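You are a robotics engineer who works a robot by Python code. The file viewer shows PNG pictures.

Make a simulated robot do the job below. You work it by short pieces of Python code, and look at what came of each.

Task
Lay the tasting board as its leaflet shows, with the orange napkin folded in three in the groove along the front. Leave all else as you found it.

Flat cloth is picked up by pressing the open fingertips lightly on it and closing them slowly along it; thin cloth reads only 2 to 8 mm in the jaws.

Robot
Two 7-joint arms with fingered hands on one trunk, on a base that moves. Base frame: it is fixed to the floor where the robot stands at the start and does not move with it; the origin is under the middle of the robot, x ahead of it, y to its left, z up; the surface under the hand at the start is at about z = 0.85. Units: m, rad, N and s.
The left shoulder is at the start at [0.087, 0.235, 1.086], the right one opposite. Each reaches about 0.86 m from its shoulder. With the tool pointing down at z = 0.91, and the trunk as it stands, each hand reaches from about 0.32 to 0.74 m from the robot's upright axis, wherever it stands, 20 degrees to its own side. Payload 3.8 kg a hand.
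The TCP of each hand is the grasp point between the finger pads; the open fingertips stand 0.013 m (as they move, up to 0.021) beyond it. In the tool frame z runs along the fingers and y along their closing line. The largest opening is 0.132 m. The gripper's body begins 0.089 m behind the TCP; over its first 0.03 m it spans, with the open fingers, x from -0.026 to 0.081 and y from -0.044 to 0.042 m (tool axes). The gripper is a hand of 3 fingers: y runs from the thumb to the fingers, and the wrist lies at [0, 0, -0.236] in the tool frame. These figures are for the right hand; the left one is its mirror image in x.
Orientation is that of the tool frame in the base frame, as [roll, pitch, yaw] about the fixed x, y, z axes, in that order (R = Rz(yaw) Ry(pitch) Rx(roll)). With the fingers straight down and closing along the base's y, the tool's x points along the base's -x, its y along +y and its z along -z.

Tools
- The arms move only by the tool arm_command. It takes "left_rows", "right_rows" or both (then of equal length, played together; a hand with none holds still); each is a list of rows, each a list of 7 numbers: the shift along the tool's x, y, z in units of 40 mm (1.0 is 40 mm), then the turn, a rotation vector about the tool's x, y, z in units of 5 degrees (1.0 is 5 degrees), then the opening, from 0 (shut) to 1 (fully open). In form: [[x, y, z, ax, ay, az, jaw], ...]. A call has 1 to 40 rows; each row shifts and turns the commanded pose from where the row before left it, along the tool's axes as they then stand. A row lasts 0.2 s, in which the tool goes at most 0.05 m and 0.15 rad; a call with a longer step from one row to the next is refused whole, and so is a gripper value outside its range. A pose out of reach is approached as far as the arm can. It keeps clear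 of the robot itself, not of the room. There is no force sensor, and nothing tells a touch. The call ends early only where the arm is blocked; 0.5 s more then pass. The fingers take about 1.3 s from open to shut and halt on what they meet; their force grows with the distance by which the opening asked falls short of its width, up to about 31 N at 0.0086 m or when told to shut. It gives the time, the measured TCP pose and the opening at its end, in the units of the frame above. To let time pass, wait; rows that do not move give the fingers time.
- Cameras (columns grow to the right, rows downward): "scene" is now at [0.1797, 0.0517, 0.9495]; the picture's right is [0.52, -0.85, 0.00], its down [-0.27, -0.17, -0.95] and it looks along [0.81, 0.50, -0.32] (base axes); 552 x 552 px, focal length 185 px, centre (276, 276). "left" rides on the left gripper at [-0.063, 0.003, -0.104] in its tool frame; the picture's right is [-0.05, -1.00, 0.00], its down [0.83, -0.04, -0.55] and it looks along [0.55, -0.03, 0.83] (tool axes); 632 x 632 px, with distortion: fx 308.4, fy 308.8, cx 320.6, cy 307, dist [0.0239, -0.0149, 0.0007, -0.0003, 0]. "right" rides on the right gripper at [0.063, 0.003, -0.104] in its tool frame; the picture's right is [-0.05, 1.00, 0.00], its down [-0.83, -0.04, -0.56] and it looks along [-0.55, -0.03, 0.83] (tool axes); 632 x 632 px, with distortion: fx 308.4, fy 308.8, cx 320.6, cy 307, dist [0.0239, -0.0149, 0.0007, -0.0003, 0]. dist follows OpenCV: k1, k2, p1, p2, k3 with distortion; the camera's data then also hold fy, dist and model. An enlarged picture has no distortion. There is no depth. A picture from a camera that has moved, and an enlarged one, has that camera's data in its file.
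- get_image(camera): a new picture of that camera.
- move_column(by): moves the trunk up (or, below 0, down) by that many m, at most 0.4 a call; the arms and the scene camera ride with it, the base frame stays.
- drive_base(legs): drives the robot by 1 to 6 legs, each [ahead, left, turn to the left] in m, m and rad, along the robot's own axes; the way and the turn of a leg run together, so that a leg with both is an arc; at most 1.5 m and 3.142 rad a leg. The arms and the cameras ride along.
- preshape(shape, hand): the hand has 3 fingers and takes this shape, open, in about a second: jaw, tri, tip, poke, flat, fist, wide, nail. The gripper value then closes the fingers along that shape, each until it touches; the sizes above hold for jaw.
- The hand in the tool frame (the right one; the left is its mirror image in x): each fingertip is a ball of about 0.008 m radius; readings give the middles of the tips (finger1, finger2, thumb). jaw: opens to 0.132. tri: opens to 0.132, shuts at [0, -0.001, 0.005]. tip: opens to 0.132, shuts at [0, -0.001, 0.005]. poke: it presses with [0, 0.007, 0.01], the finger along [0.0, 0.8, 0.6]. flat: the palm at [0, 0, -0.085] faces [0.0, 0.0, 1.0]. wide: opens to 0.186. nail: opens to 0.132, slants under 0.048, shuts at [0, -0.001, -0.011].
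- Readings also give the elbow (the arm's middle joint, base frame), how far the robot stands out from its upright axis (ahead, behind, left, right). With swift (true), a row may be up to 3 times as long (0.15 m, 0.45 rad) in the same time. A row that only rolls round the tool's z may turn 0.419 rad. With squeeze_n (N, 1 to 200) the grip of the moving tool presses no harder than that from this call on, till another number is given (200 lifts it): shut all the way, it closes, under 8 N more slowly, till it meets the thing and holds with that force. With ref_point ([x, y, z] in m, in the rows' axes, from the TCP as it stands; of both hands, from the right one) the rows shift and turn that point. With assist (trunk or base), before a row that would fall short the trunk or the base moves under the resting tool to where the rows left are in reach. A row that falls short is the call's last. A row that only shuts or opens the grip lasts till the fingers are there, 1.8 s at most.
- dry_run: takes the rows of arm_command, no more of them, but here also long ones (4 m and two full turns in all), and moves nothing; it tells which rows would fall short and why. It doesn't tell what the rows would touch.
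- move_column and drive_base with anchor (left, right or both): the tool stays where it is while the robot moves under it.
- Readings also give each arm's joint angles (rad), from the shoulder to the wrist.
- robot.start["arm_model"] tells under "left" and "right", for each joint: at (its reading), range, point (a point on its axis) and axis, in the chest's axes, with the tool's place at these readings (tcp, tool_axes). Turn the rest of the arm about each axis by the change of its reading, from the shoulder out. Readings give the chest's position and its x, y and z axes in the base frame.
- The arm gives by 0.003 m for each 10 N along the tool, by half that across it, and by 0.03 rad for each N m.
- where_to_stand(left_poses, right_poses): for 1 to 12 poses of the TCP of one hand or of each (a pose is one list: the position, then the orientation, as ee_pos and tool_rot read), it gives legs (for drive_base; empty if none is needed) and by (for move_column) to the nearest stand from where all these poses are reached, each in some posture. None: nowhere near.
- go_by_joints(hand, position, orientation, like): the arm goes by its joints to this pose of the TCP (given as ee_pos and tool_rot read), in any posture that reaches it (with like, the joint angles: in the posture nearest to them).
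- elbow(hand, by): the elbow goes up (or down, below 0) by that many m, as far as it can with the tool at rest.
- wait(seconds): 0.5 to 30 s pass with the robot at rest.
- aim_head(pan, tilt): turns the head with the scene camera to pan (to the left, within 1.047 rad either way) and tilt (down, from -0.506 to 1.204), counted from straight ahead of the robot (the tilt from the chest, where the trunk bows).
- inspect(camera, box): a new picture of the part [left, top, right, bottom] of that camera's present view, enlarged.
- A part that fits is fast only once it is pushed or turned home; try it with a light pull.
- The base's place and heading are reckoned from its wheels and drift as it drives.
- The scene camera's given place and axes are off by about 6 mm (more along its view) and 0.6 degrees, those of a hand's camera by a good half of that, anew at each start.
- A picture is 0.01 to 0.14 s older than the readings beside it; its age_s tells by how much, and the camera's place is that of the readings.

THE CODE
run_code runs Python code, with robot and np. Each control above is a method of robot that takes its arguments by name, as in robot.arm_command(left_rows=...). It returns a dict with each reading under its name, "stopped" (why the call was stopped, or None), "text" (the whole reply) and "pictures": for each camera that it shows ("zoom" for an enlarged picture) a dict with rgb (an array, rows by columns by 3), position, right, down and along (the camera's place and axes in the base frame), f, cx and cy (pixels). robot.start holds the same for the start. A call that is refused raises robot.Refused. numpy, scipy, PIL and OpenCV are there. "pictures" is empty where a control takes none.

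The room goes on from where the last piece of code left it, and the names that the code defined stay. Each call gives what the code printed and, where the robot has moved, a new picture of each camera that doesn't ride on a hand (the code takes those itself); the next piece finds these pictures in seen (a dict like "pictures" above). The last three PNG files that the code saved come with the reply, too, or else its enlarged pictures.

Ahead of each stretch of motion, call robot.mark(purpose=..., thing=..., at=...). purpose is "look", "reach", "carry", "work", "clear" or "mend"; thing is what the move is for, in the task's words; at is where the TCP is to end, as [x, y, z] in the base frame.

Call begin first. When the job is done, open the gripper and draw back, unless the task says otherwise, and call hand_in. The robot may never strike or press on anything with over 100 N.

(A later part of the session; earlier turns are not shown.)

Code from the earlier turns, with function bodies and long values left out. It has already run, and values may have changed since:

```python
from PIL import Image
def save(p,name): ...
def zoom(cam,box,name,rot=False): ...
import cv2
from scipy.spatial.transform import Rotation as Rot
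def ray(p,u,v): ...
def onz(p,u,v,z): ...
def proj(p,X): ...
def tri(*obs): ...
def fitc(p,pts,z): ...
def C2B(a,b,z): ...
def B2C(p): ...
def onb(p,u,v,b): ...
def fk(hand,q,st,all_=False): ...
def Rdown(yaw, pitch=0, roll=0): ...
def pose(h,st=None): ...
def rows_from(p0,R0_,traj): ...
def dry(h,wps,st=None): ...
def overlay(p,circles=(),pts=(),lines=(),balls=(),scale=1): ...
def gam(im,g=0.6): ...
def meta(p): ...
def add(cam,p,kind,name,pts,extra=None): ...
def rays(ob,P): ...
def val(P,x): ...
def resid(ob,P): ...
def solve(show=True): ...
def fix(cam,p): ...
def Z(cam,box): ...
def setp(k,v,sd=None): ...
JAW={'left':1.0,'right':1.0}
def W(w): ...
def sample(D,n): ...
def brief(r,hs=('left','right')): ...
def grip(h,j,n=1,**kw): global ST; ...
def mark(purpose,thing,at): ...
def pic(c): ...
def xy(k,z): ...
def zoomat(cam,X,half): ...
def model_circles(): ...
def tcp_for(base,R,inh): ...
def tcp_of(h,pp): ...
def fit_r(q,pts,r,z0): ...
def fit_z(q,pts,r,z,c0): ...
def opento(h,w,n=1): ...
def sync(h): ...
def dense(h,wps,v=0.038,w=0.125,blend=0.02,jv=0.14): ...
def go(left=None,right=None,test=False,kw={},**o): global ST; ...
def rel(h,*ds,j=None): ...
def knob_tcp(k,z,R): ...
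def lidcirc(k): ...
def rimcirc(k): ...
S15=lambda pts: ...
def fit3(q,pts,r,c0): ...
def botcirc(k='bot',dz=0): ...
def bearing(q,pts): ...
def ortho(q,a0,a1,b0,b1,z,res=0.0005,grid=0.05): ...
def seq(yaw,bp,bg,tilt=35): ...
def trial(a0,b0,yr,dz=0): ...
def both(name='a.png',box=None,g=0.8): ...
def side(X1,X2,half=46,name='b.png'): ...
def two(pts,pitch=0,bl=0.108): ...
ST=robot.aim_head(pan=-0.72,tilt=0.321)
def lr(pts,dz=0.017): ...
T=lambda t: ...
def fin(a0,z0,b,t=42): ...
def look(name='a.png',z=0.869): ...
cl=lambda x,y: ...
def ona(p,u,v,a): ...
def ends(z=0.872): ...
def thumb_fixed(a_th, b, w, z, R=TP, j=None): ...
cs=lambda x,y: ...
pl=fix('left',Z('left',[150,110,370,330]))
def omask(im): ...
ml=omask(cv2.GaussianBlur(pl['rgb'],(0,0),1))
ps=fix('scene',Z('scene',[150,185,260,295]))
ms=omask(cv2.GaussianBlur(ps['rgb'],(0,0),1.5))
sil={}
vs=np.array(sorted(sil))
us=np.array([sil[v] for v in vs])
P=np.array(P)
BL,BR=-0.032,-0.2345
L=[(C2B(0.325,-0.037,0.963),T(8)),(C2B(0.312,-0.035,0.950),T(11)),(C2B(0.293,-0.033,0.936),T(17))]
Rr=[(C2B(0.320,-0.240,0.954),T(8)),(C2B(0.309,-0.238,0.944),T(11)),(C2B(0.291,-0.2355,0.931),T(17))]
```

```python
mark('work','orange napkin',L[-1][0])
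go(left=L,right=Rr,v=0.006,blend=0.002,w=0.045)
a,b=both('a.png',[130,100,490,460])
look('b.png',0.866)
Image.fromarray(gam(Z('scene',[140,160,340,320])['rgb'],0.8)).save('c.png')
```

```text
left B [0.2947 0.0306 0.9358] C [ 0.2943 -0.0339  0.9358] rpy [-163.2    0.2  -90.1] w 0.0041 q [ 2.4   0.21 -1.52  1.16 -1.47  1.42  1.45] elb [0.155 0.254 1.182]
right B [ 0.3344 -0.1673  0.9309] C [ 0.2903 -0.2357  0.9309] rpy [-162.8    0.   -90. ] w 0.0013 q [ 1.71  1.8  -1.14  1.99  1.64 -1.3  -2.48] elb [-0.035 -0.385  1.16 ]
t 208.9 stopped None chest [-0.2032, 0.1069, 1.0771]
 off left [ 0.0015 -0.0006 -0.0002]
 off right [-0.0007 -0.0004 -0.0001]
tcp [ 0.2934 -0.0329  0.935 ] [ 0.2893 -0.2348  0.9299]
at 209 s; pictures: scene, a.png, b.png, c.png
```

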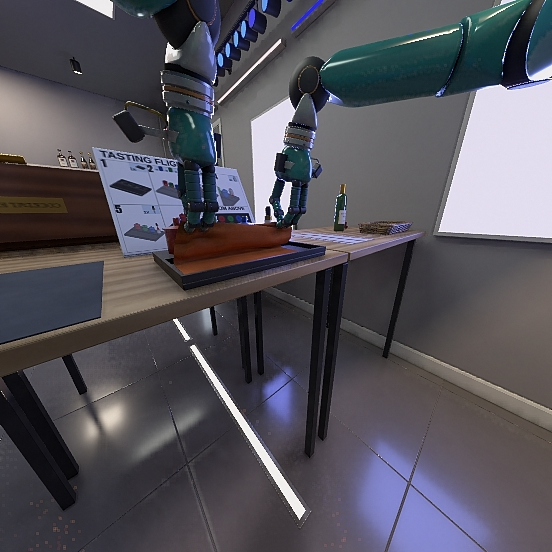

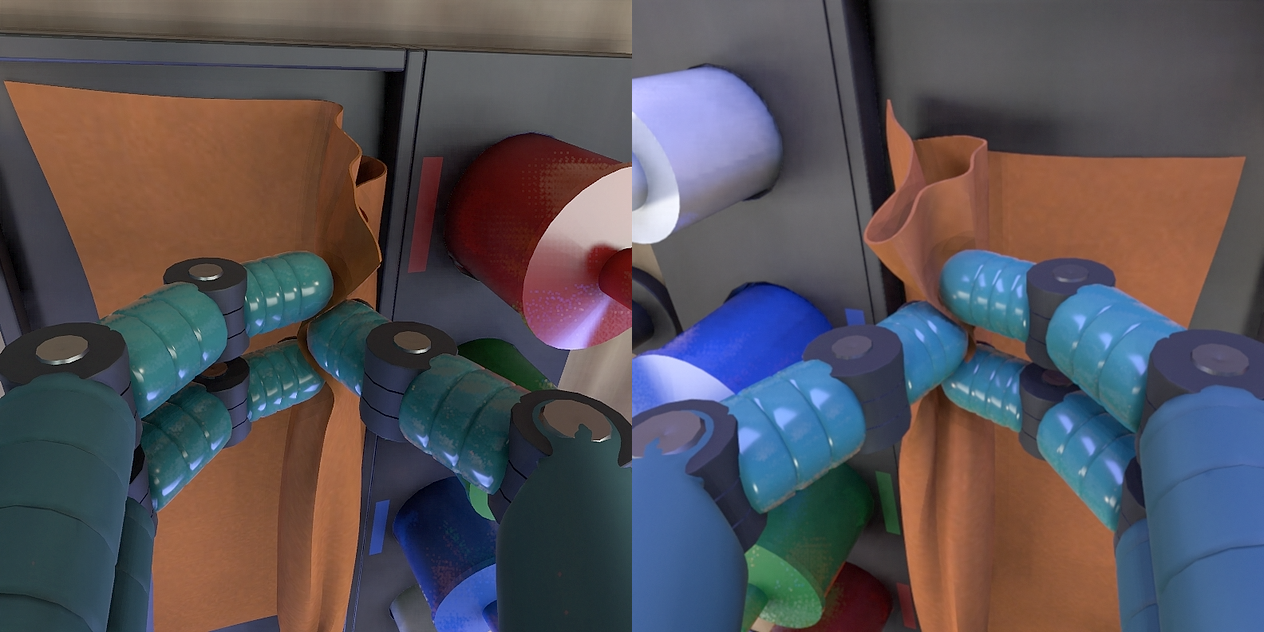

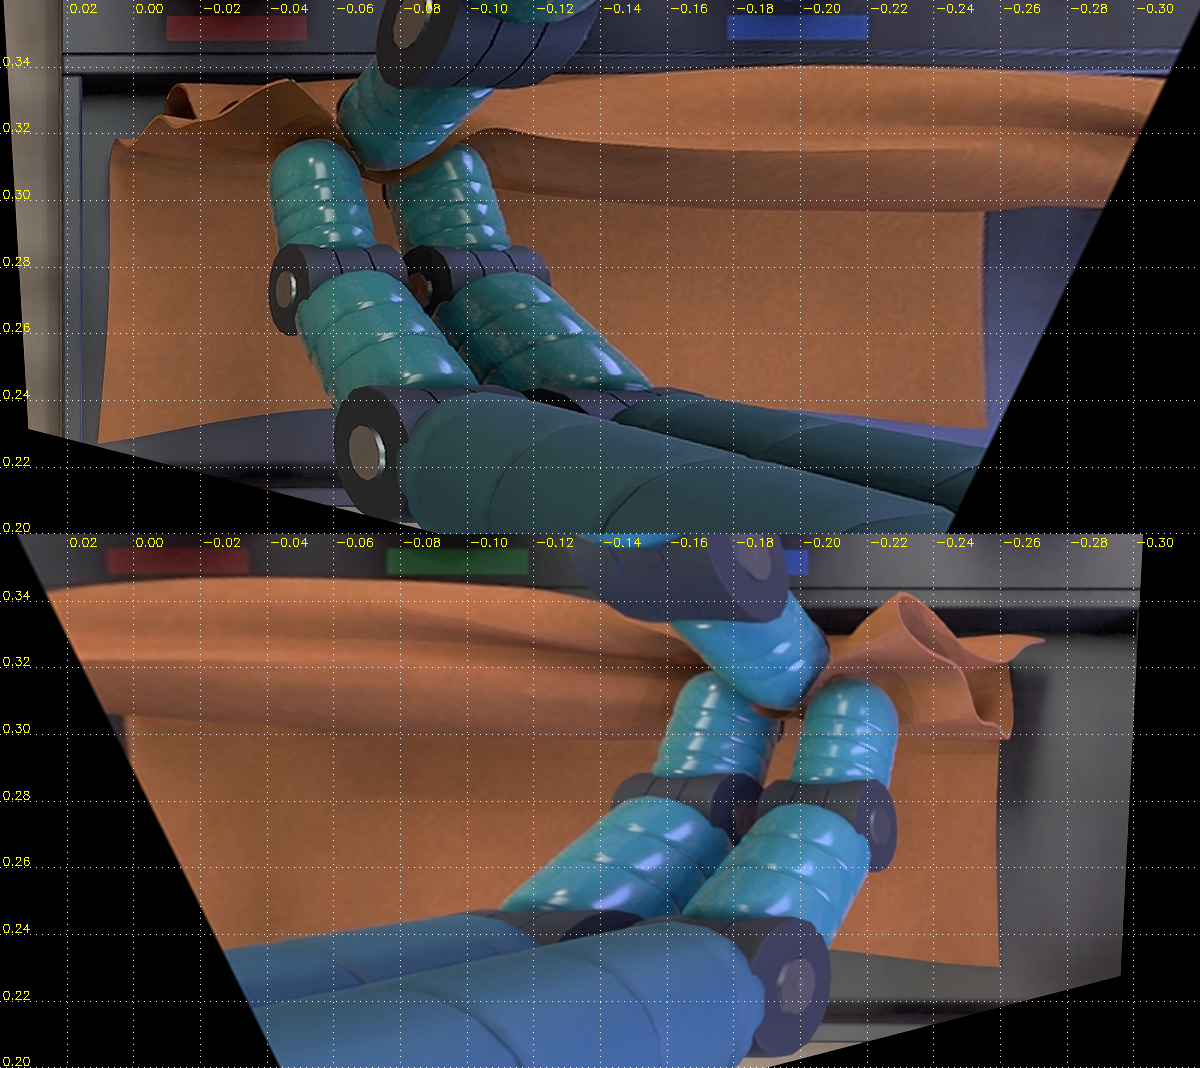

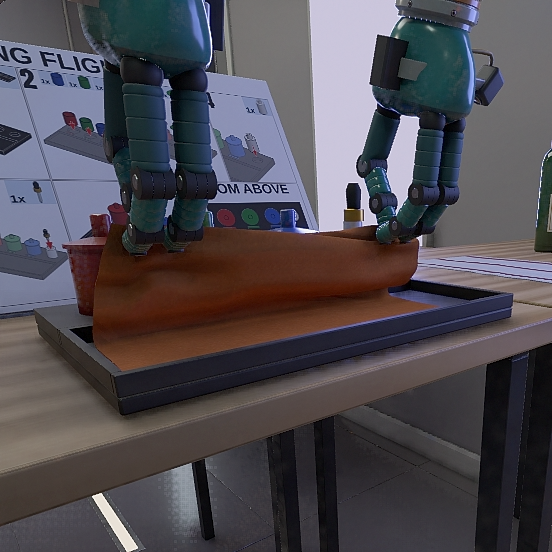

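```python
p=Z('left',[275,135,380,240]);q=Z('right',[245,140,350,245])
Image.fromarray(gam(np.hstack([p['rgb'],q['rgb']]),0.65)).save('a.png')
Image.fromarray(gam(Z('scene',[160,215,230,285])['rgb'],0.65)).save('b.png')
print(B2C(fix('left',p)['position']),B2C(fix('right',q)['position']))
```

```text
[0.2611 0.0322 1.0391] [ 0.2538 -0.2956  1.0248]
at 209 s; pictures: a.png, b.png
```

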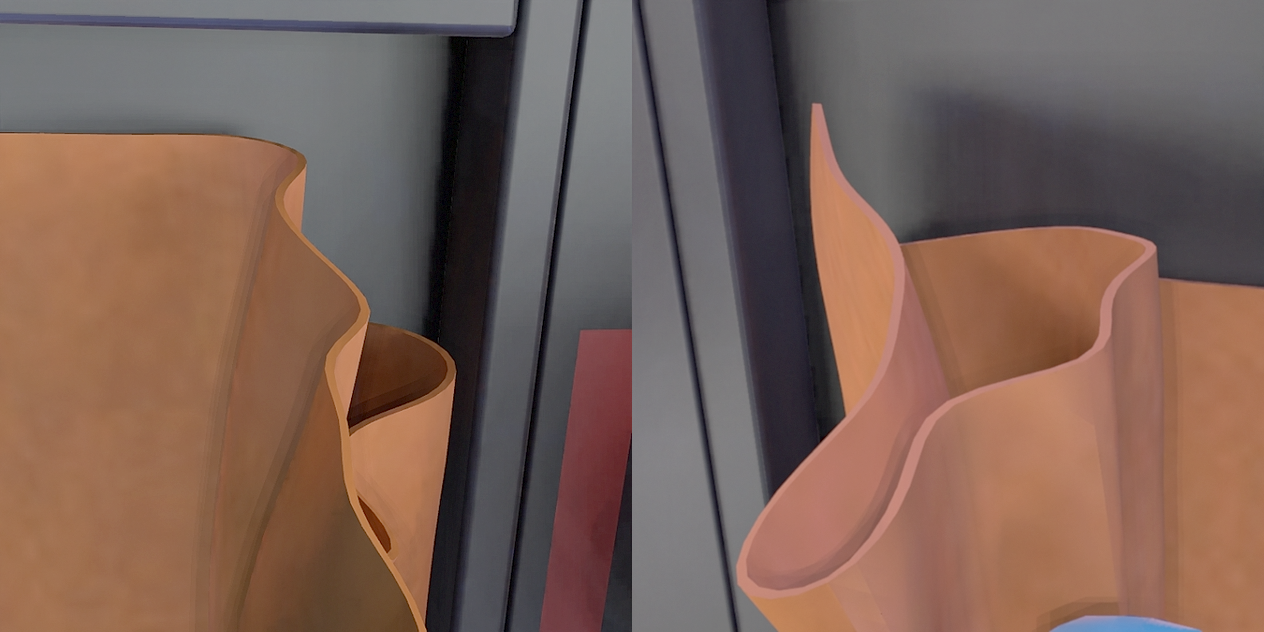

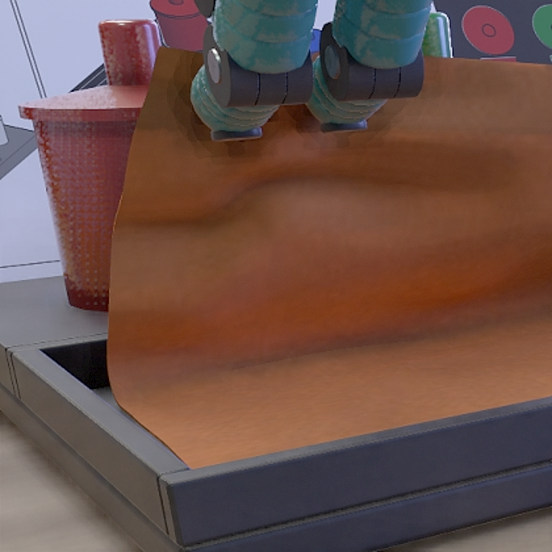

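```python
L=[(C2B(0.272,BL,0.922),T(24)),(C2B(0.252,BL,0.908),T(32)),(C2B(0.236,BL,0.897),T(39))]
Rr=[(C2B(0.271,BR,0.920),T(24)),(C2B(0.252,BR,0.907),T(32)),(C2B(0.237,BR,0.897),T(39))]
rows=None
import io,contextlib
buf=io.StringIO()
with contextlib.redirect_stdout(buf): go(left=L,right=Rr,v=0.006,blend=0.002,w=0.045,test=True)
print(buf.getvalue())
if 'every row is in reach' in buf.getvalue():
    mark('work','orange napkin',L[-1][0])
    go(left=L,right=Rr,v=0.006,blend=0.002,w=0.045)
    a,b=both('a.png',[130,60,530,460])
    look('b.png',0.869)
    Image.fromarray(gam(Z('scene',[150,190,330,320])['rgb'],0.7)).save('c.png')
```

```text
14 rows every row is in reach
left fingertips at the last pose, as now bent (base frame): [[0.233, 0.031, 0.89], [0.237, 0.007, 0.89], [0.242, 0.021, 0.899]]
right fingertips at the last pose, as now bent (base frame): [[0.283, -0.19, 0.89], [0.278, -0.166, 0.891], [0.287, -0.177, 0.899]]

left B [0.2377 0.02   0.8988] C [ 0.2364 -0.0319  0.8988] rpy [-141.    -0.1  -90.2] w 0.0041 q [ 2.52  0.16 -1.71  1.64 -1.82  1.36  2.08] elb [0.134 0.235 1.208]
right B [ 0.2821 -0.176   0.8961] C [ 0.2373 -0.2329  0.8961] rpy [-141.2    0.1  -90.2] w 0.0012 q [ 1.58  2.15 -1.34  2.46  1.05 -0.73 -2.04] elb [-0.139 -0.385  1.193]
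t 212.1 stopped None chest [-0.2025, 0.1063, 1.0767]
 off left [0.0004 0.0002 0.0018]
 off right [-0.      0.0016 -0.0009]
tcp [ 0.2342 -0.0298  0.8969] [ 0.2362 -0.2356  0.8963]
at 213 s; pictures: scene, a.png, b.png, c.png
```

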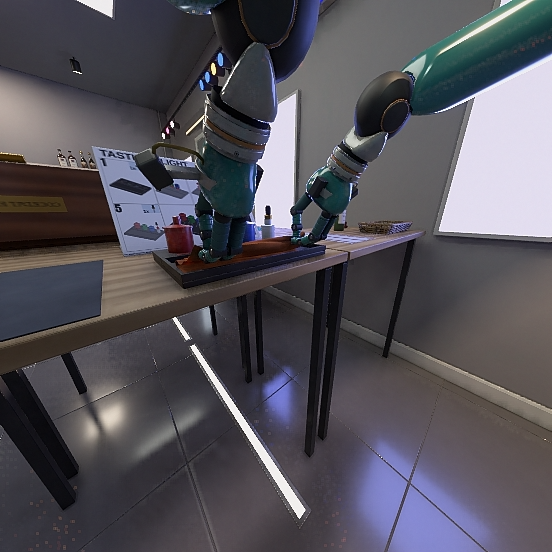

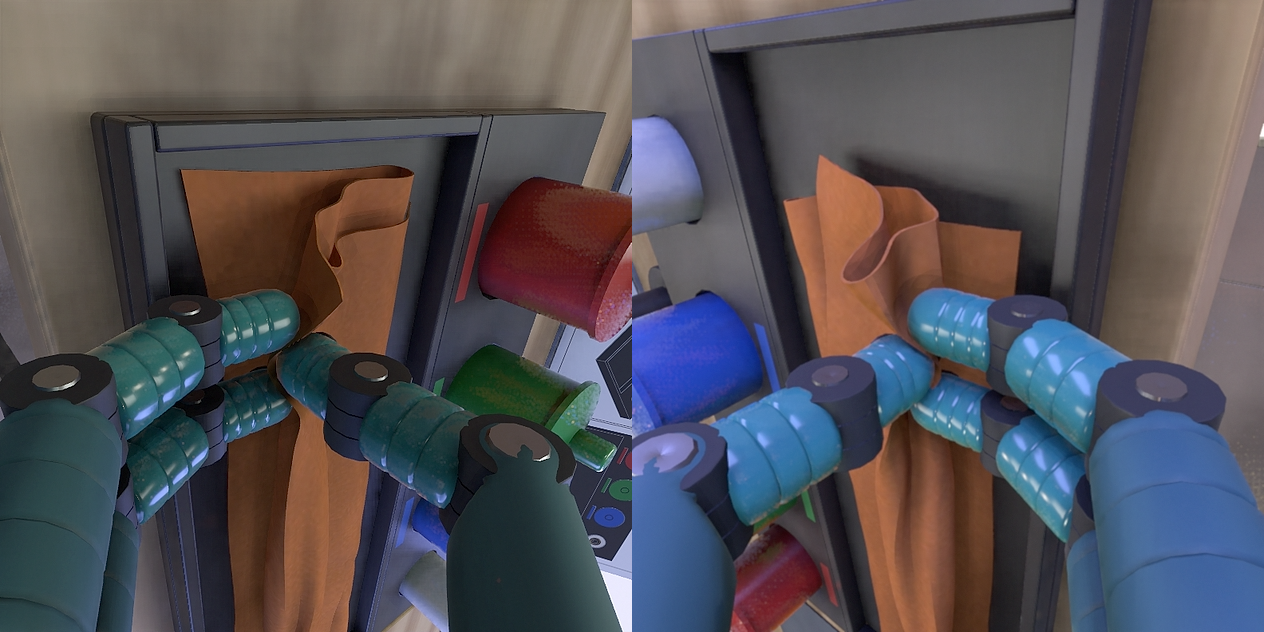

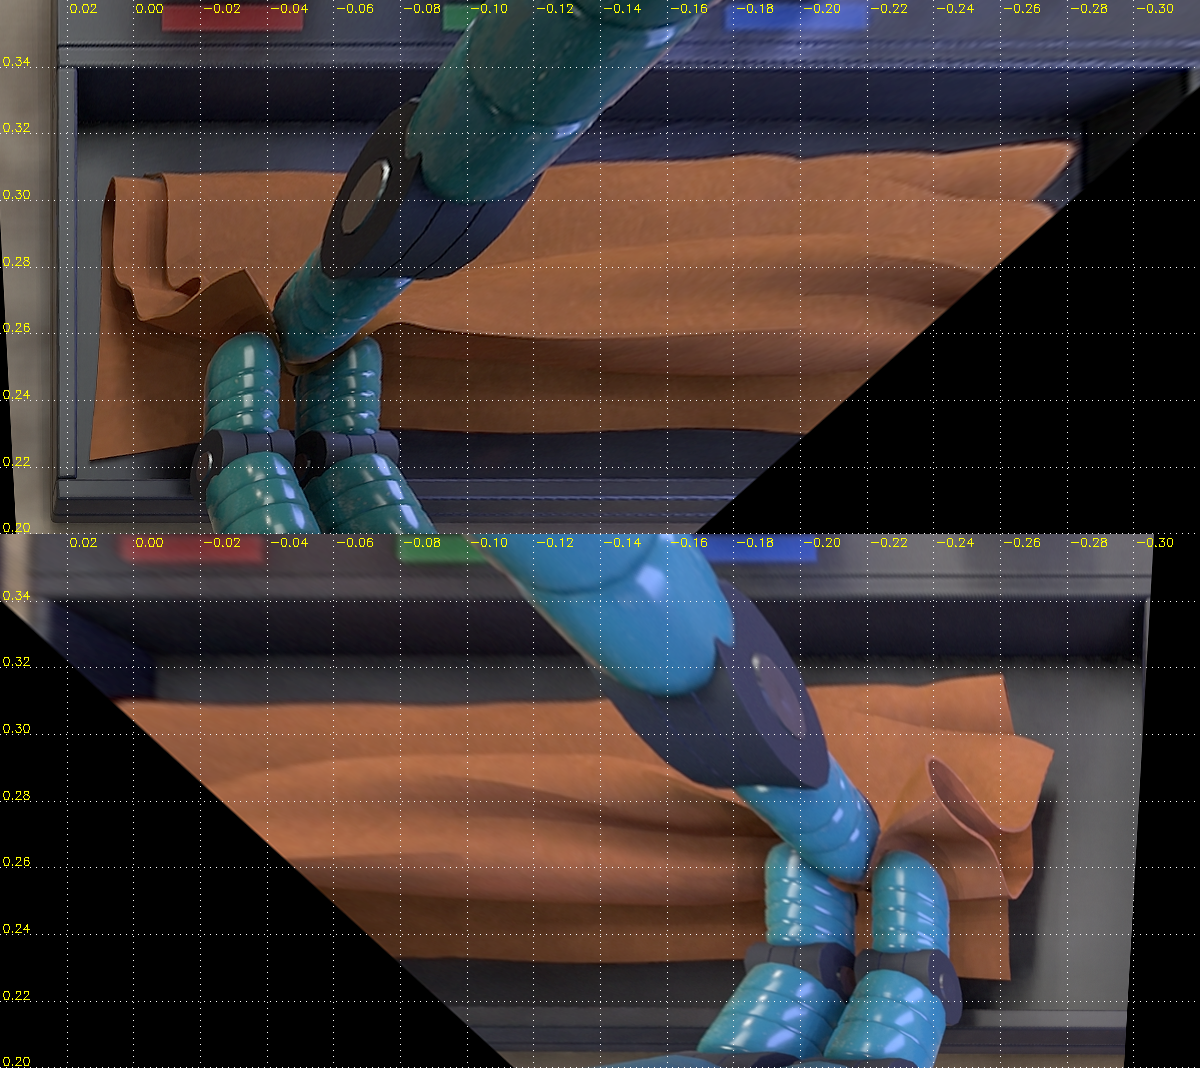

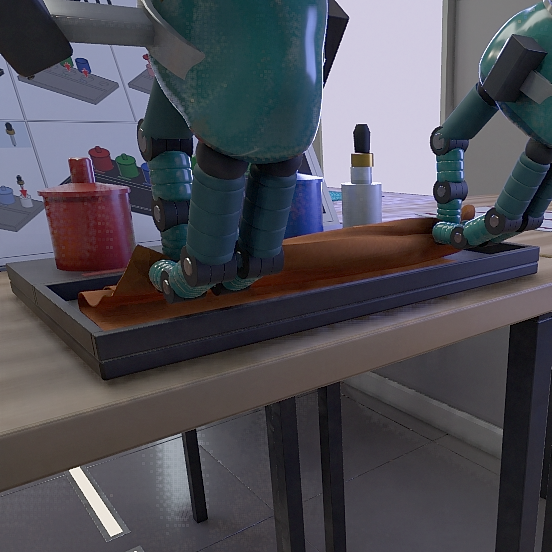

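```python
def rel_path(a0,b,a1):
    return [(C2B(a0,b,0.894),T(39),0.0),(C2B(a0+0.0095,b,0.9035),T(39),W(0.03)),(C2B(a1,b,0.907),T(32),W(0.036)),(C2B(a1+0.002,b,0.93),T(24),W(0.045))]
L=rel_path(0.233,BL,0.215);Rr=rel_path(0.225,BR,0.212)
go(left=L,right=Rr,v=0.005,blend=0.0015,w=0.05,jv=0.06,test=True)
print([ (j.get('range'),j.get('at')) for j in robot.start['arm_model']['right']['joints']] if 'joints' in robot.start['arm_model']['right'] else robot.start['arm_model']['right'])
```

```text
17 rows every row is in reach
left fingertips at the last pose, as now bent (base frame): [[0.212, 0.027, 0.924], [0.217, 0.003, 0.925], [0.224, 0.017, 0.931]]
right fingertips at the last pose, as now bent (base frame): [[0.259, -0.195, 0.924], [0.254, -0.172, 0.924], [0.265, -0.182, 0.93]]
{'at': [2.2979, 0.71087, -0.83147, 1.96821, 2.13471, -1.93243, 0.38921], 'range': [[-1.15192, 2.96706], [-0.40143, 2.56563], [-2.56563, 2.56563], [0.03491, 2.51327], [-2.86234, 2.86234], [-2.00713, 2.00713], [-3.00197, 3.00197]], 'point': [[0.02, -0.1739, 0.0], [0.0352, -0.2329, 0.0324], [0.1015, -0.2524, 0.1002], [0.2493, -0.2726, 0.272], [0.2202, -0.1859, 0.3118], [0.1241, -0.0108, 0.3443], [0.1485, -0.0107, 0.295]], 'axis': [[0.0, -0.9553, 0.2955], [0.6647, -0.2208, -0.7138], [0.685, -0.2015, 0.7002], [-0.6922, -0.4798, 0.5391], [-0.4748, 0.8653, 0.1606], [0.8294, 0.3788, 0.4106], [0.4435, 0.0007, -0.8963]], 'slides': [False, False, False, False, False, False, False], 'tcp': [0.2289, -0.0106, 0.1324], 'tool_axes': [[-0.8963, 0.0006, -0.4435], [0.0002, 1.0, 0.0009], [0.4435, 0.0007, -0.8963]]}
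at 213 s; pictures: scene
```

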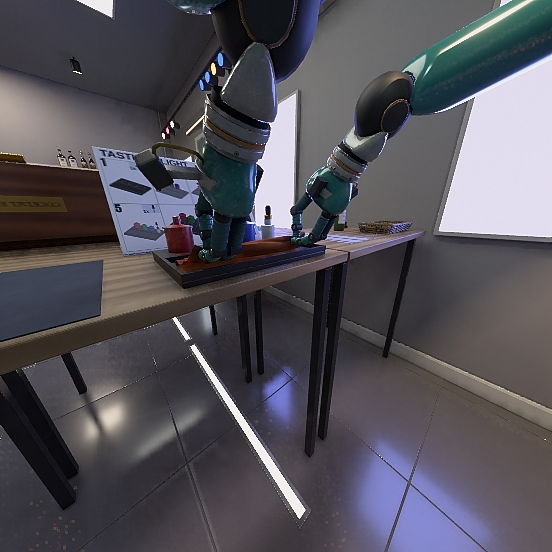

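```python
L=[(C2B(0.233,BL,0.894),T(39),0.0)];Rr=[(C2B(0.225,BR,0.8945),T(38),0.0)]
mark('work','orange napkin',Rr[-1][0])
go(left=L,right=Rr,v=0.005,blend=0.0015,w=0.05)
a,b=both('a.png',[130,60,530,460])
look('b.png',0.869)
Image.fromarray(gam(Z('scene',[150,190,330,320])['rgb'],0.7)).save('c.png')
```

```text
left B [0.2356 0.0194 0.8954] C [ 0.2342 -0.0321  0.8954] rpy [-141.2    0.1  -90.2] w 0.0041 q [ 2.52  0.16 -1.71  1.65 -1.82  1.36  2.08] elb [0.134 0.236 1.208]
right B [ 0.2722 -0.1811  0.8946] C [ 0.2266 -0.2357  0.8946] rpy [-142.     0.1  -90.3] w 0.0012 q [ 1.57  2.19 -1.35  2.49  1.06 -0.72 -2.05] elb [-0.15  -0.39   1.198]
t 213.8 stopped None chest [-0.2026, 0.1063, 1.0767]
 off left [0.0012 0.0002 0.0014]
 off right [ 0.0018 -0.0009  0.0001]
tcp [ 0.2316 -0.0294  0.8933] [ 0.2242 -0.2349  0.8943]
at 214 s; pictures: scene, a.png, b.png, c.png
```

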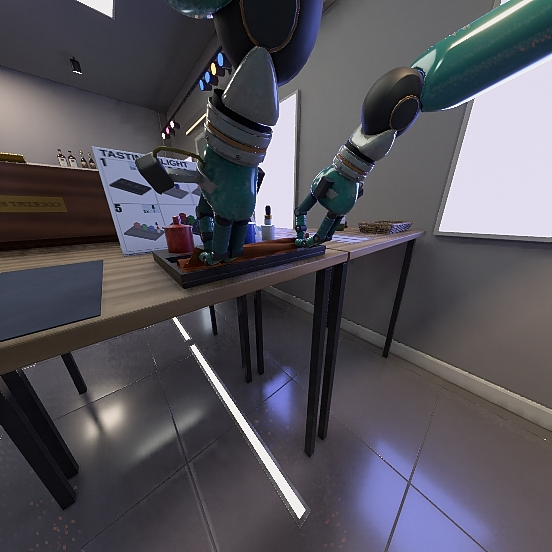

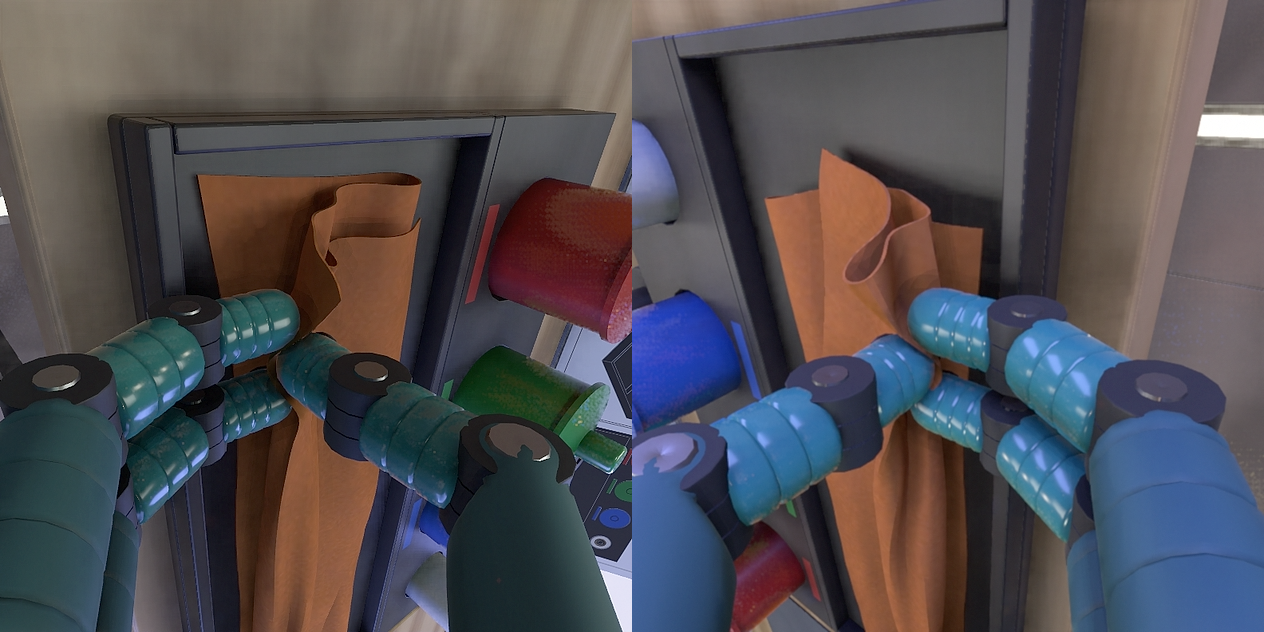

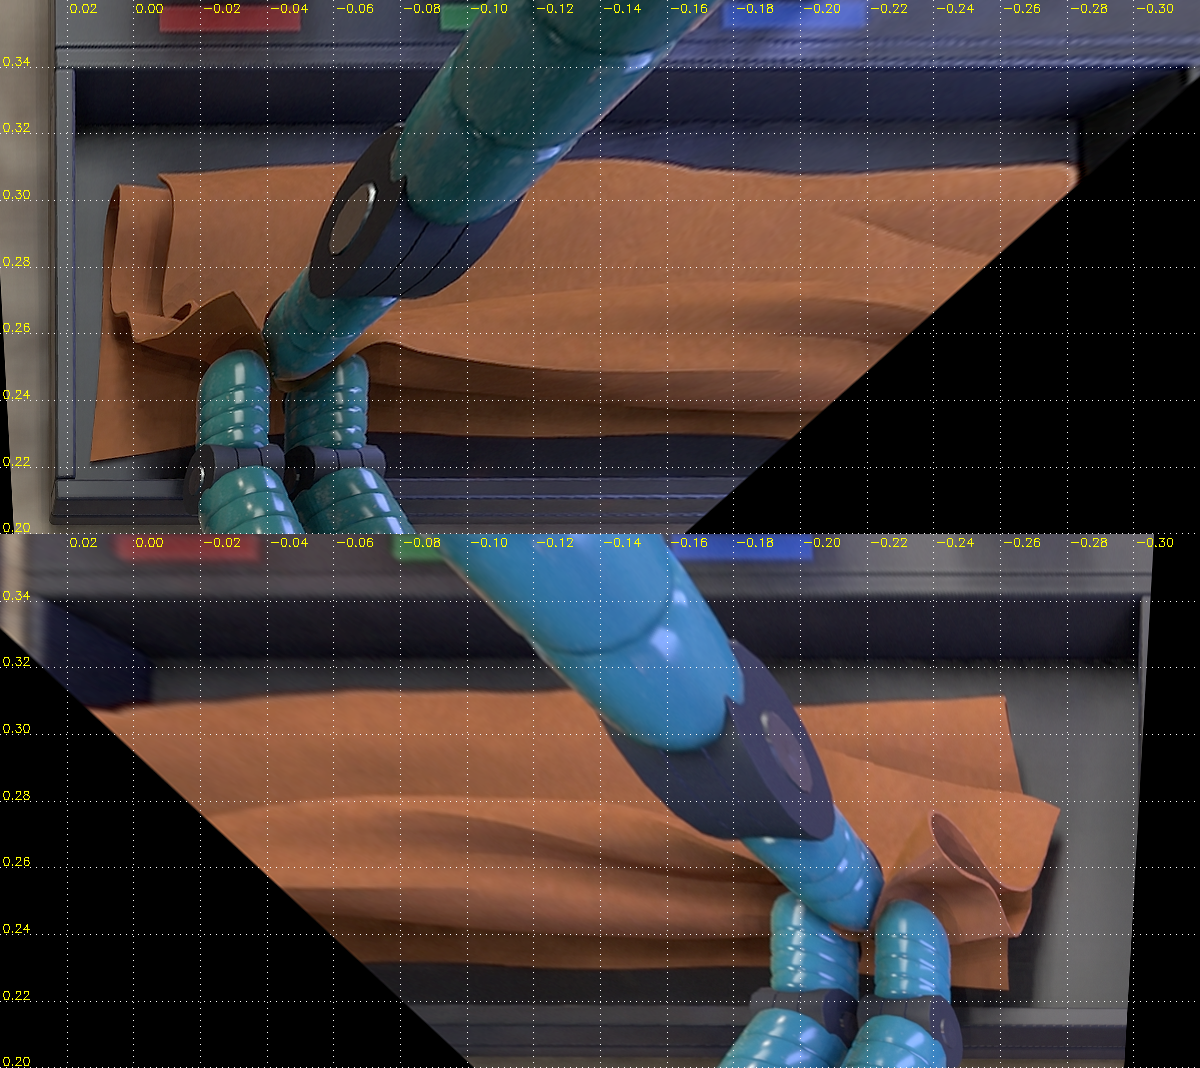

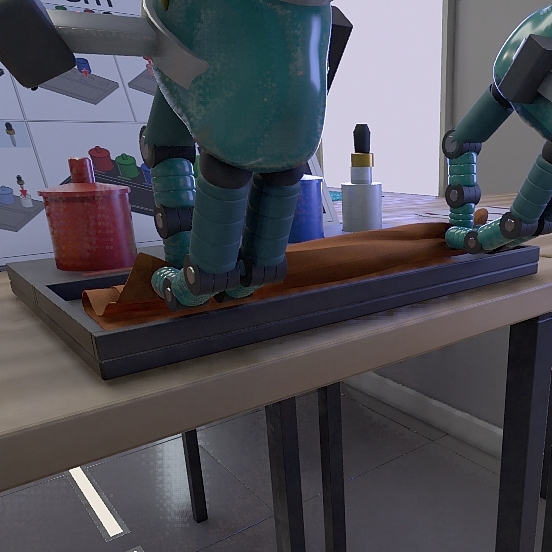

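```python
L=rel_path(0.233,BL,0.215)[1:];Rr=rel_path(0.225,BR,0.212)[1:]
Rr[0]=(Rr[0][0],T(38),Rr[0][2])
mark('clear','orange napkin',L[-1][0])
go(left=L,right=Rr,v=0.005,blend=0.0015,w=0.05,jv=0.06)
a,b=both('a.png',[130,60,530,460])
look('b.png',0.869)
Image.fromarray(gam(Z('scene',[150,190,330,320])['rgb'],0.7)).save('c.png')
```

```text
left B [0.2198 0.0169 0.9313] C [ 0.2182 -0.0311  0.9313] rpy [-155.7    0.   -90.1] w 0.0444 q [ 2.5   0.24 -1.57  1.54 -1.55  1.38  1.84] elb [0.144 0.259 1.215]
right B [ 0.2582 -0.1822  0.9312] C [ 0.2126 -0.2338  0.9312] rpy [-155.7    0.1  -90.1] w 0.0439 q [ 1.63  2.13 -1.14  2.35  1.6  -1.05 -2.38] elb [-0.134 -0.392  1.194]
t 217.4 stopped None chest [-0.2036, 0.1062, 1.0773]
 off left [0.001  0.0012 0.0013]
 off right [-0.0015  0.0004  0.0012]
tcp [ 0.2151 -0.0313  0.9304] [ 0.2136 -0.2335  0.9313]
at 217 s; pictures: scene, a.png, b.png, c.png
```

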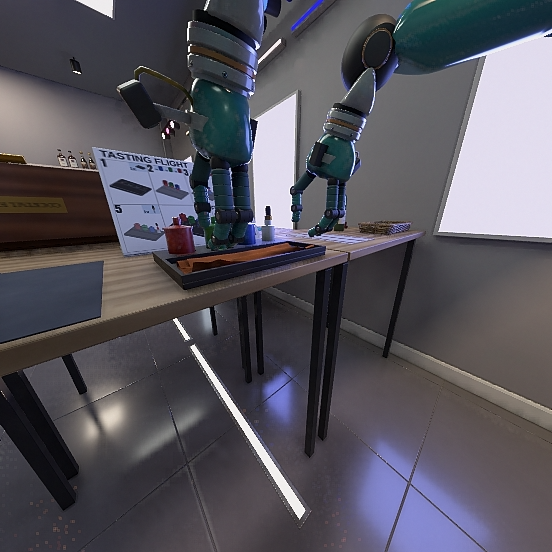

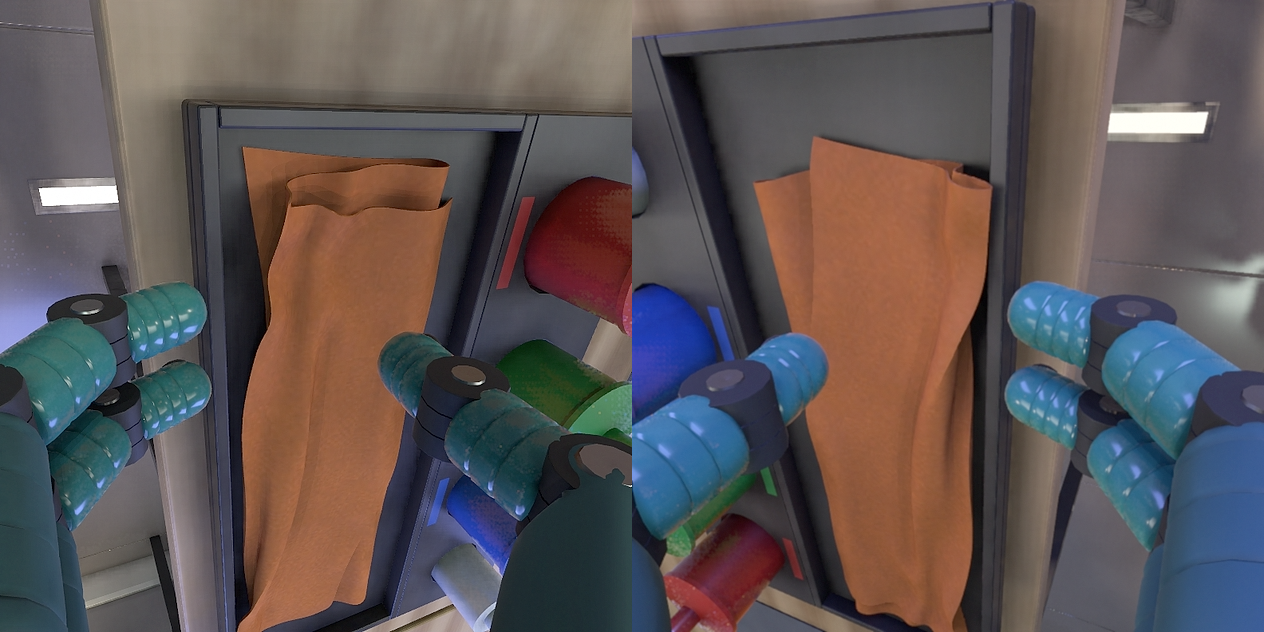

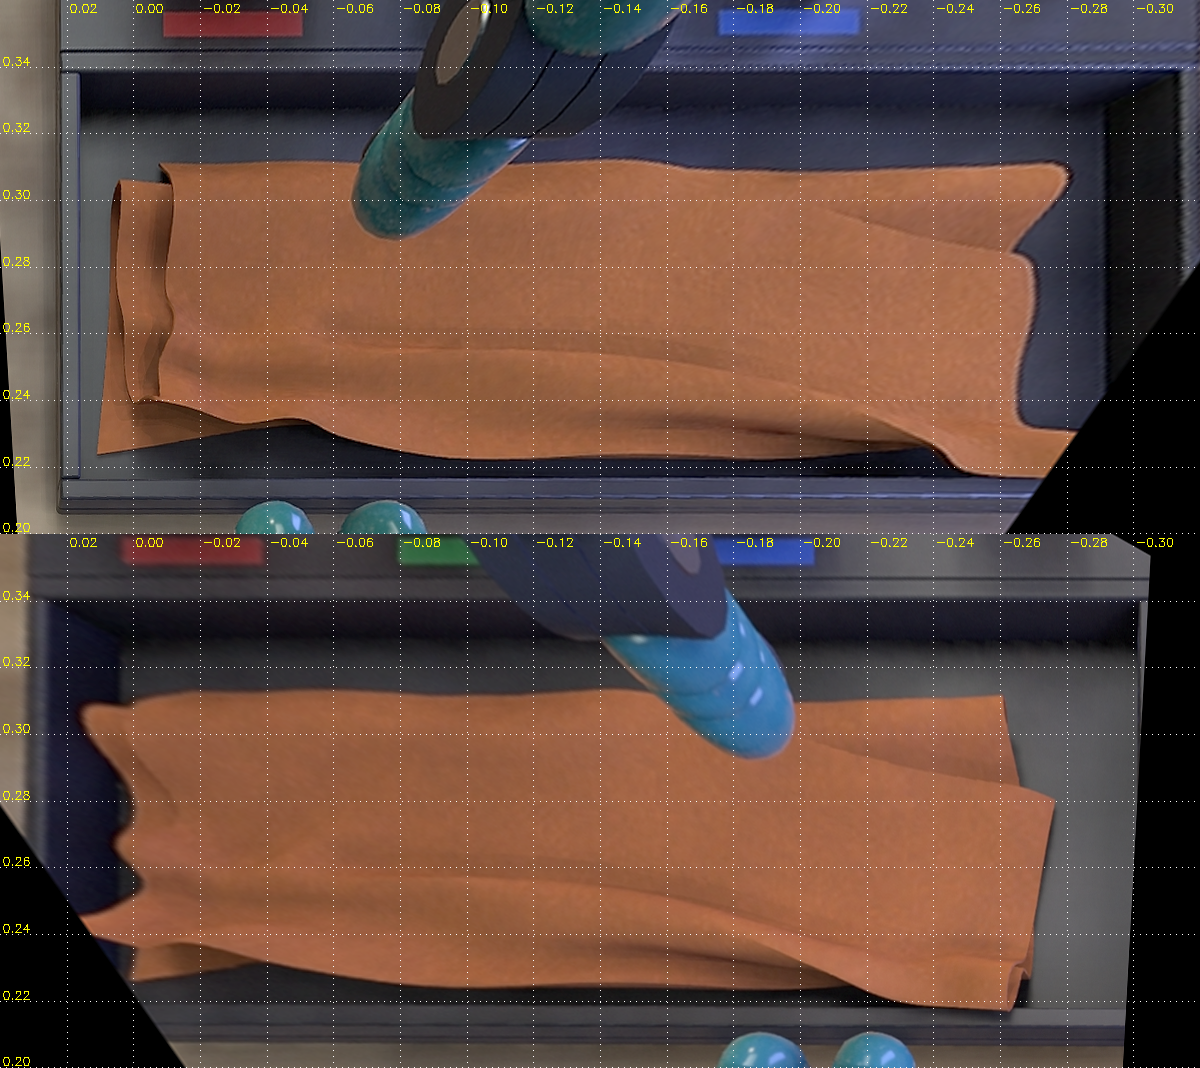

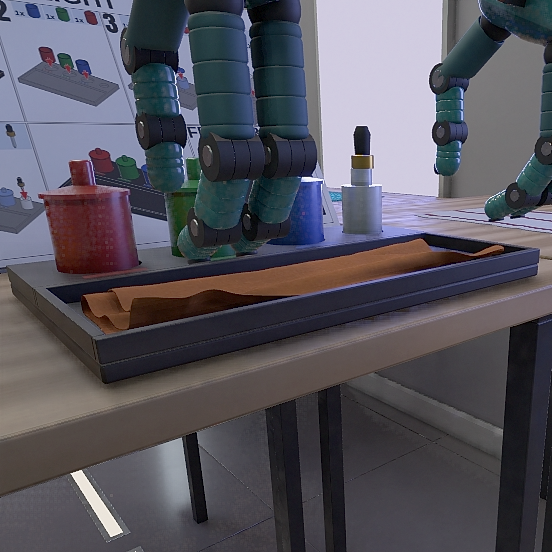

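```python
pl=fix('left',Z('left',[270,130,430,290]));pr=fix('right',Z('right',[205,130,365,290]))
Image.fromarray(gam(np.hstack([pl['rgb'],pr['rgb']]),0.7)).save('a.png')
s1=fix('scene',Z('scene',[165,235,235,305]));s2=fix('scene',Z('scene',[260,215,330,285]))
Image.fromarray(gam(np.hstack([s1['rgb'],s2['rgb']]),0.6)).save('b.png')
```

```text
at 217 s; pictures: a.png, b.png
```

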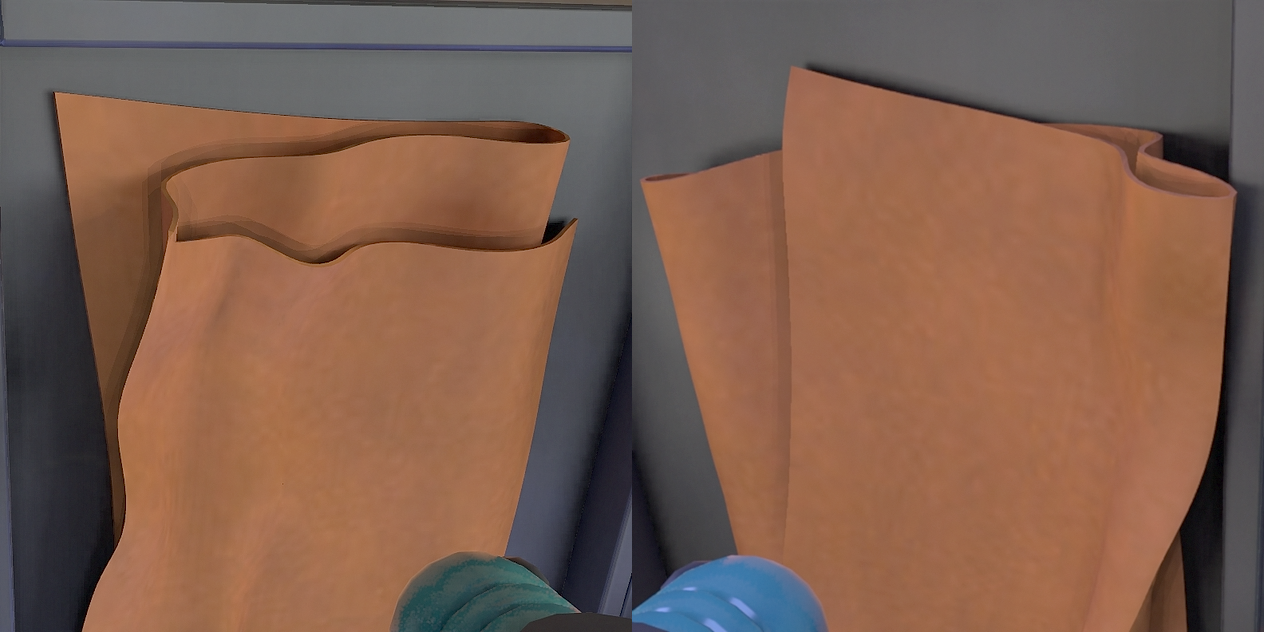

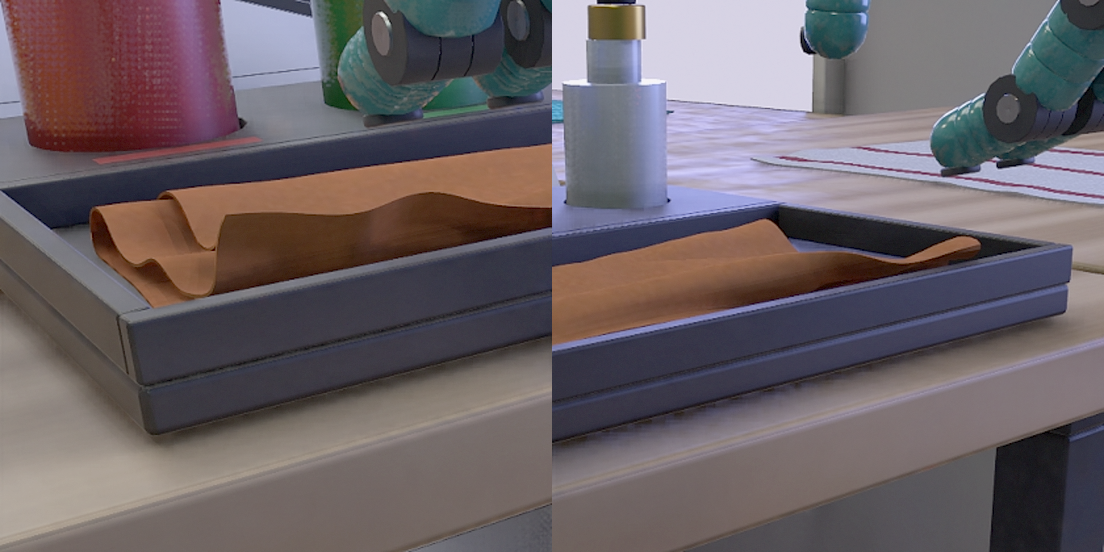

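```python
for nm,obs in [('L front fold apex',[(pl,177,240),(s1,225,215)]),('L far fold top',[(pl,568,138),(s1,93,210)]),('L flap',[(pl,530,249),(s1,168,193)]),
               ('R far fold',[(pr,642-632,180),(s2,768-552,220)]),('R front fold',[(pr,1236-632,192),(s2,978-552,241)])]:
    X,e=tri(*obs);print(nm,B2C(X),np.round(e,4))
for nm,p,u,v,z in [('L bottom corner',pl,55,93,0.862),('R top corner',pr,792-632,67,0.864)]:
    print(nm,B2C(onz(p,u,v,z)))
# wall top for reference
print('wall',B2C(ona(s1,127,320,0.207)))
```

```text
L front fold apex [ 0.2354 -0.0026  0.8833] [0.0014 0.0014]
L far fold top [0.3034 0.0058 0.8724] [0.0009 0.0009]
L flap [ 0.2984 -0.0092  0.8748] [0.0011 0.0011]
R far fold [ 0.3032 -0.2629  0.8766] [0.0007 0.0007]
R front fold [ 0.2145 -0.264   0.8795] [0.0012 0.0012]
L bottom corner [0.2264 0.0098 0.862 ]
R top corner [ 0.2839 -0.2756  0.864 ]
wall [ 0.2075 -0.0202  0.8754]
at 217 s; pictures: none, as the robot has not moved
```

```python
print(ST['left_fingertips'],ST['right_fingertips'],JAW)
def byfing(h,a,b,z,t):
    f=np.mean(np.array(ST[h+'_fingertips'])[:2],0);R=T(t)
    return (C2B(a,b,z)-R@np.array([0,f[1],f[2]]),R)
def thumb_at(h,wp): return B2C(wp[0]+wp[1]@np.array(ST[h+'_fingertips'])[2])
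L=[byfing('left',0.235,BL,0.904,16),byfing('left',0.253,BL,0.894,13),byfing('left',0.250,BL,0.883,12),byfing('left',0.239,BL,0.8775,11),byfing('left',0.233,BL,0.875,8),byfing('left',0.233,BL,0.8742,0)]
Rr=[byfing('right',0.232,BR,0.904,16),byfing('right',0.246,BR,0.894,12),byfing('right',0.245,BR,0.884,10),byfing('right',0.238,BR,0.877,7),byfing('right',0.236,BR,0.8742,0)]
for w in L: print(B2C(w[0]),thumb_at('left',w))
for w in Rr: print(B2C(w[0]),thumb_at('right',w))
go(left=L,right=Rr,v=0.007,blend=0.002,w=0.05,test=True)
L2=[byfing('left',0.245,BL,0.8742,0)];print(robot.where_to_stand(left_poses=[list(L2[0][0])+list(Rot.from_matrix(L2[0][1]).as_euler('xyz'))])['text'])
```

```text
[[-0.0118, 0.0305, 0.0051], [0.0119, 0.0302, 0.005], [0.0002, -0.0312, 0.0036]] [[0.0129, 0.0295, 0.0052], [-0.0117, 0.03, 0.0052], [0.0003, -0.0307, 0.0041]] {'left': 0.3409090909090909, 'right': 0.3409090909090909}
[ 0.2628 -0.032   0.9172] [ 0.2938 -0.0322  0.9224]
[ 0.2814 -0.032   0.9057] [ 0.3126 -0.0322  0.9093]
[ 0.2786 -0.032   0.8942] [ 0.3099 -0.0322  0.8972]
[ 0.2678 -0.032   0.8882] [ 0.2991 -0.0322  0.8907]
[ 0.2624 -0.032   0.8842] [ 0.2937 -0.0322  0.885 ]
[ 0.2634 -0.032   0.8792] [ 0.2946 -0.0322  0.8756]
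[ 0.2592 -0.2345  0.9172] [ 0.2898 -0.2348  0.9217]
[ 0.274  -0.2345  0.9053] [ 0.3049 -0.2348  0.9076]
[ 0.2734 -0.2345  0.8943] [ 0.3043 -0.2348  0.8956]
[ 0.2669 -0.2345  0.8858] [ 0.2979 -0.2348  0.8855]
[ 0.2657 -0.2345  0.8794] [ 0.2964 -0.2348  0.8753]
19 rows every row is in reach
left fingertips at the last pose, as now bent (base frame): [[0.233, 0.031, 0.875], [0.238, 0.008, 0.875], [0.295, 0.033, 0.876]]
right fingertips at the last pose, as now bent (base frame): [[0.284, -0.19, 0.875], [0.279, -0.166, 0.875], [0.341, -0.165, 0.876]]
legs: [[0.075, -0.075, 0.0]]
by: 0.0
at 217 s; pictures: scene
```

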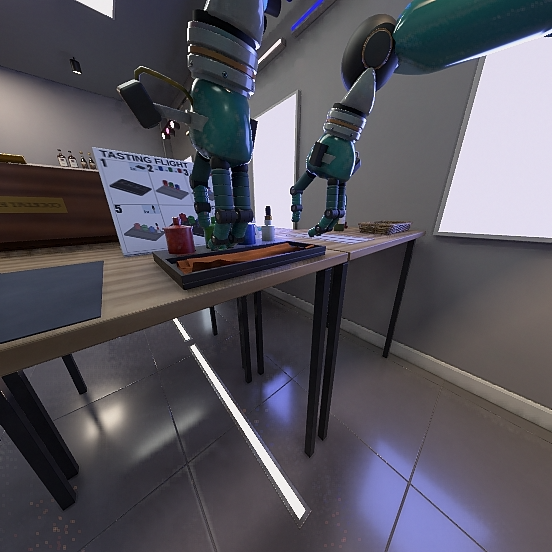

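```python
L2=[byfing('left',0.245,BL,0.8742,0)];R2=[byfing('right',0.248,BR,0.8742,0)]
buf=io.StringIO()
with contextlib.redirect_stdout(buf): go(left=L+L2,right=Rr+R2,v=0.007,blend=0.002,w=0.05,test=True)
print(buf.getvalue())
if 'every row is in reach' in buf.getvalue():
    mark('work','orange napkin',L[-1][0])
    go(left=L,right=Rr,v=0.007,blend=0.002,w=0.05)
    print(ST['left_fingertips'],ST['right_fingertips'])
    a,b=both('a.png',[130,60,530,460])
    look('b.png',0.869)
    Image.fromarray(gam(Z('scene',[150,190,330,320])['rgb'],0.7)).save('c.png')
```

```text
21 rows every row is in reach
left fingertips at the last pose, as now bent (base frame): [[0.244, 0.034, 0.875], [0.25, 0.01, 0.875], [0.306, 0.035, 0.875]]
right fingertips at the last pose, as now bent (base frame): [[0.296, -0.187, 0.875], [0.29, -0.164, 0.875], [0.353, -0.162, 0.876]]

left B [0.2652 0.0263 0.88  ] C [ 0.2646 -0.0317  0.88  ] rpy [179.9   0.  -90. ] w 0.0444 q [ 2.27  0.15 -1.49  1.   -1.31  1.48  1.31] elb [0.159 0.248 1.136]
right B [ 0.3117 -0.1715  0.8781] C [ 0.2672 -0.2349  0.8781] rpy [-179.9    0.2  -90. ] w 0.0442 q [ 1.63  1.66 -1.13  1.84  1.73 -1.49 -2.55] elb [ 0.004 -0.377  1.131]
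t 221.6 stopped None chest [-0.2036, 0.1062, 1.0773]
 off left [0.0012 0.0005 0.0008]
 off right [ 0.0015 -0.0001 -0.0013]
[[-0.0118, 0.0305, 0.0051], [0.0119, 0.0302, 0.005], [0.0002, -0.0312, 0.0036]] [[0.0129, 0.0295, 0.0052], [-0.0117, 0.03, 0.0052], [0.0003, -0.0307, 0.0041]]
tcp [ 0.2616 -0.0324  0.8796] [ 0.2669 -0.2351  0.8803]
at 222 s; pictures: scene, a.png, b.png, c.png
```

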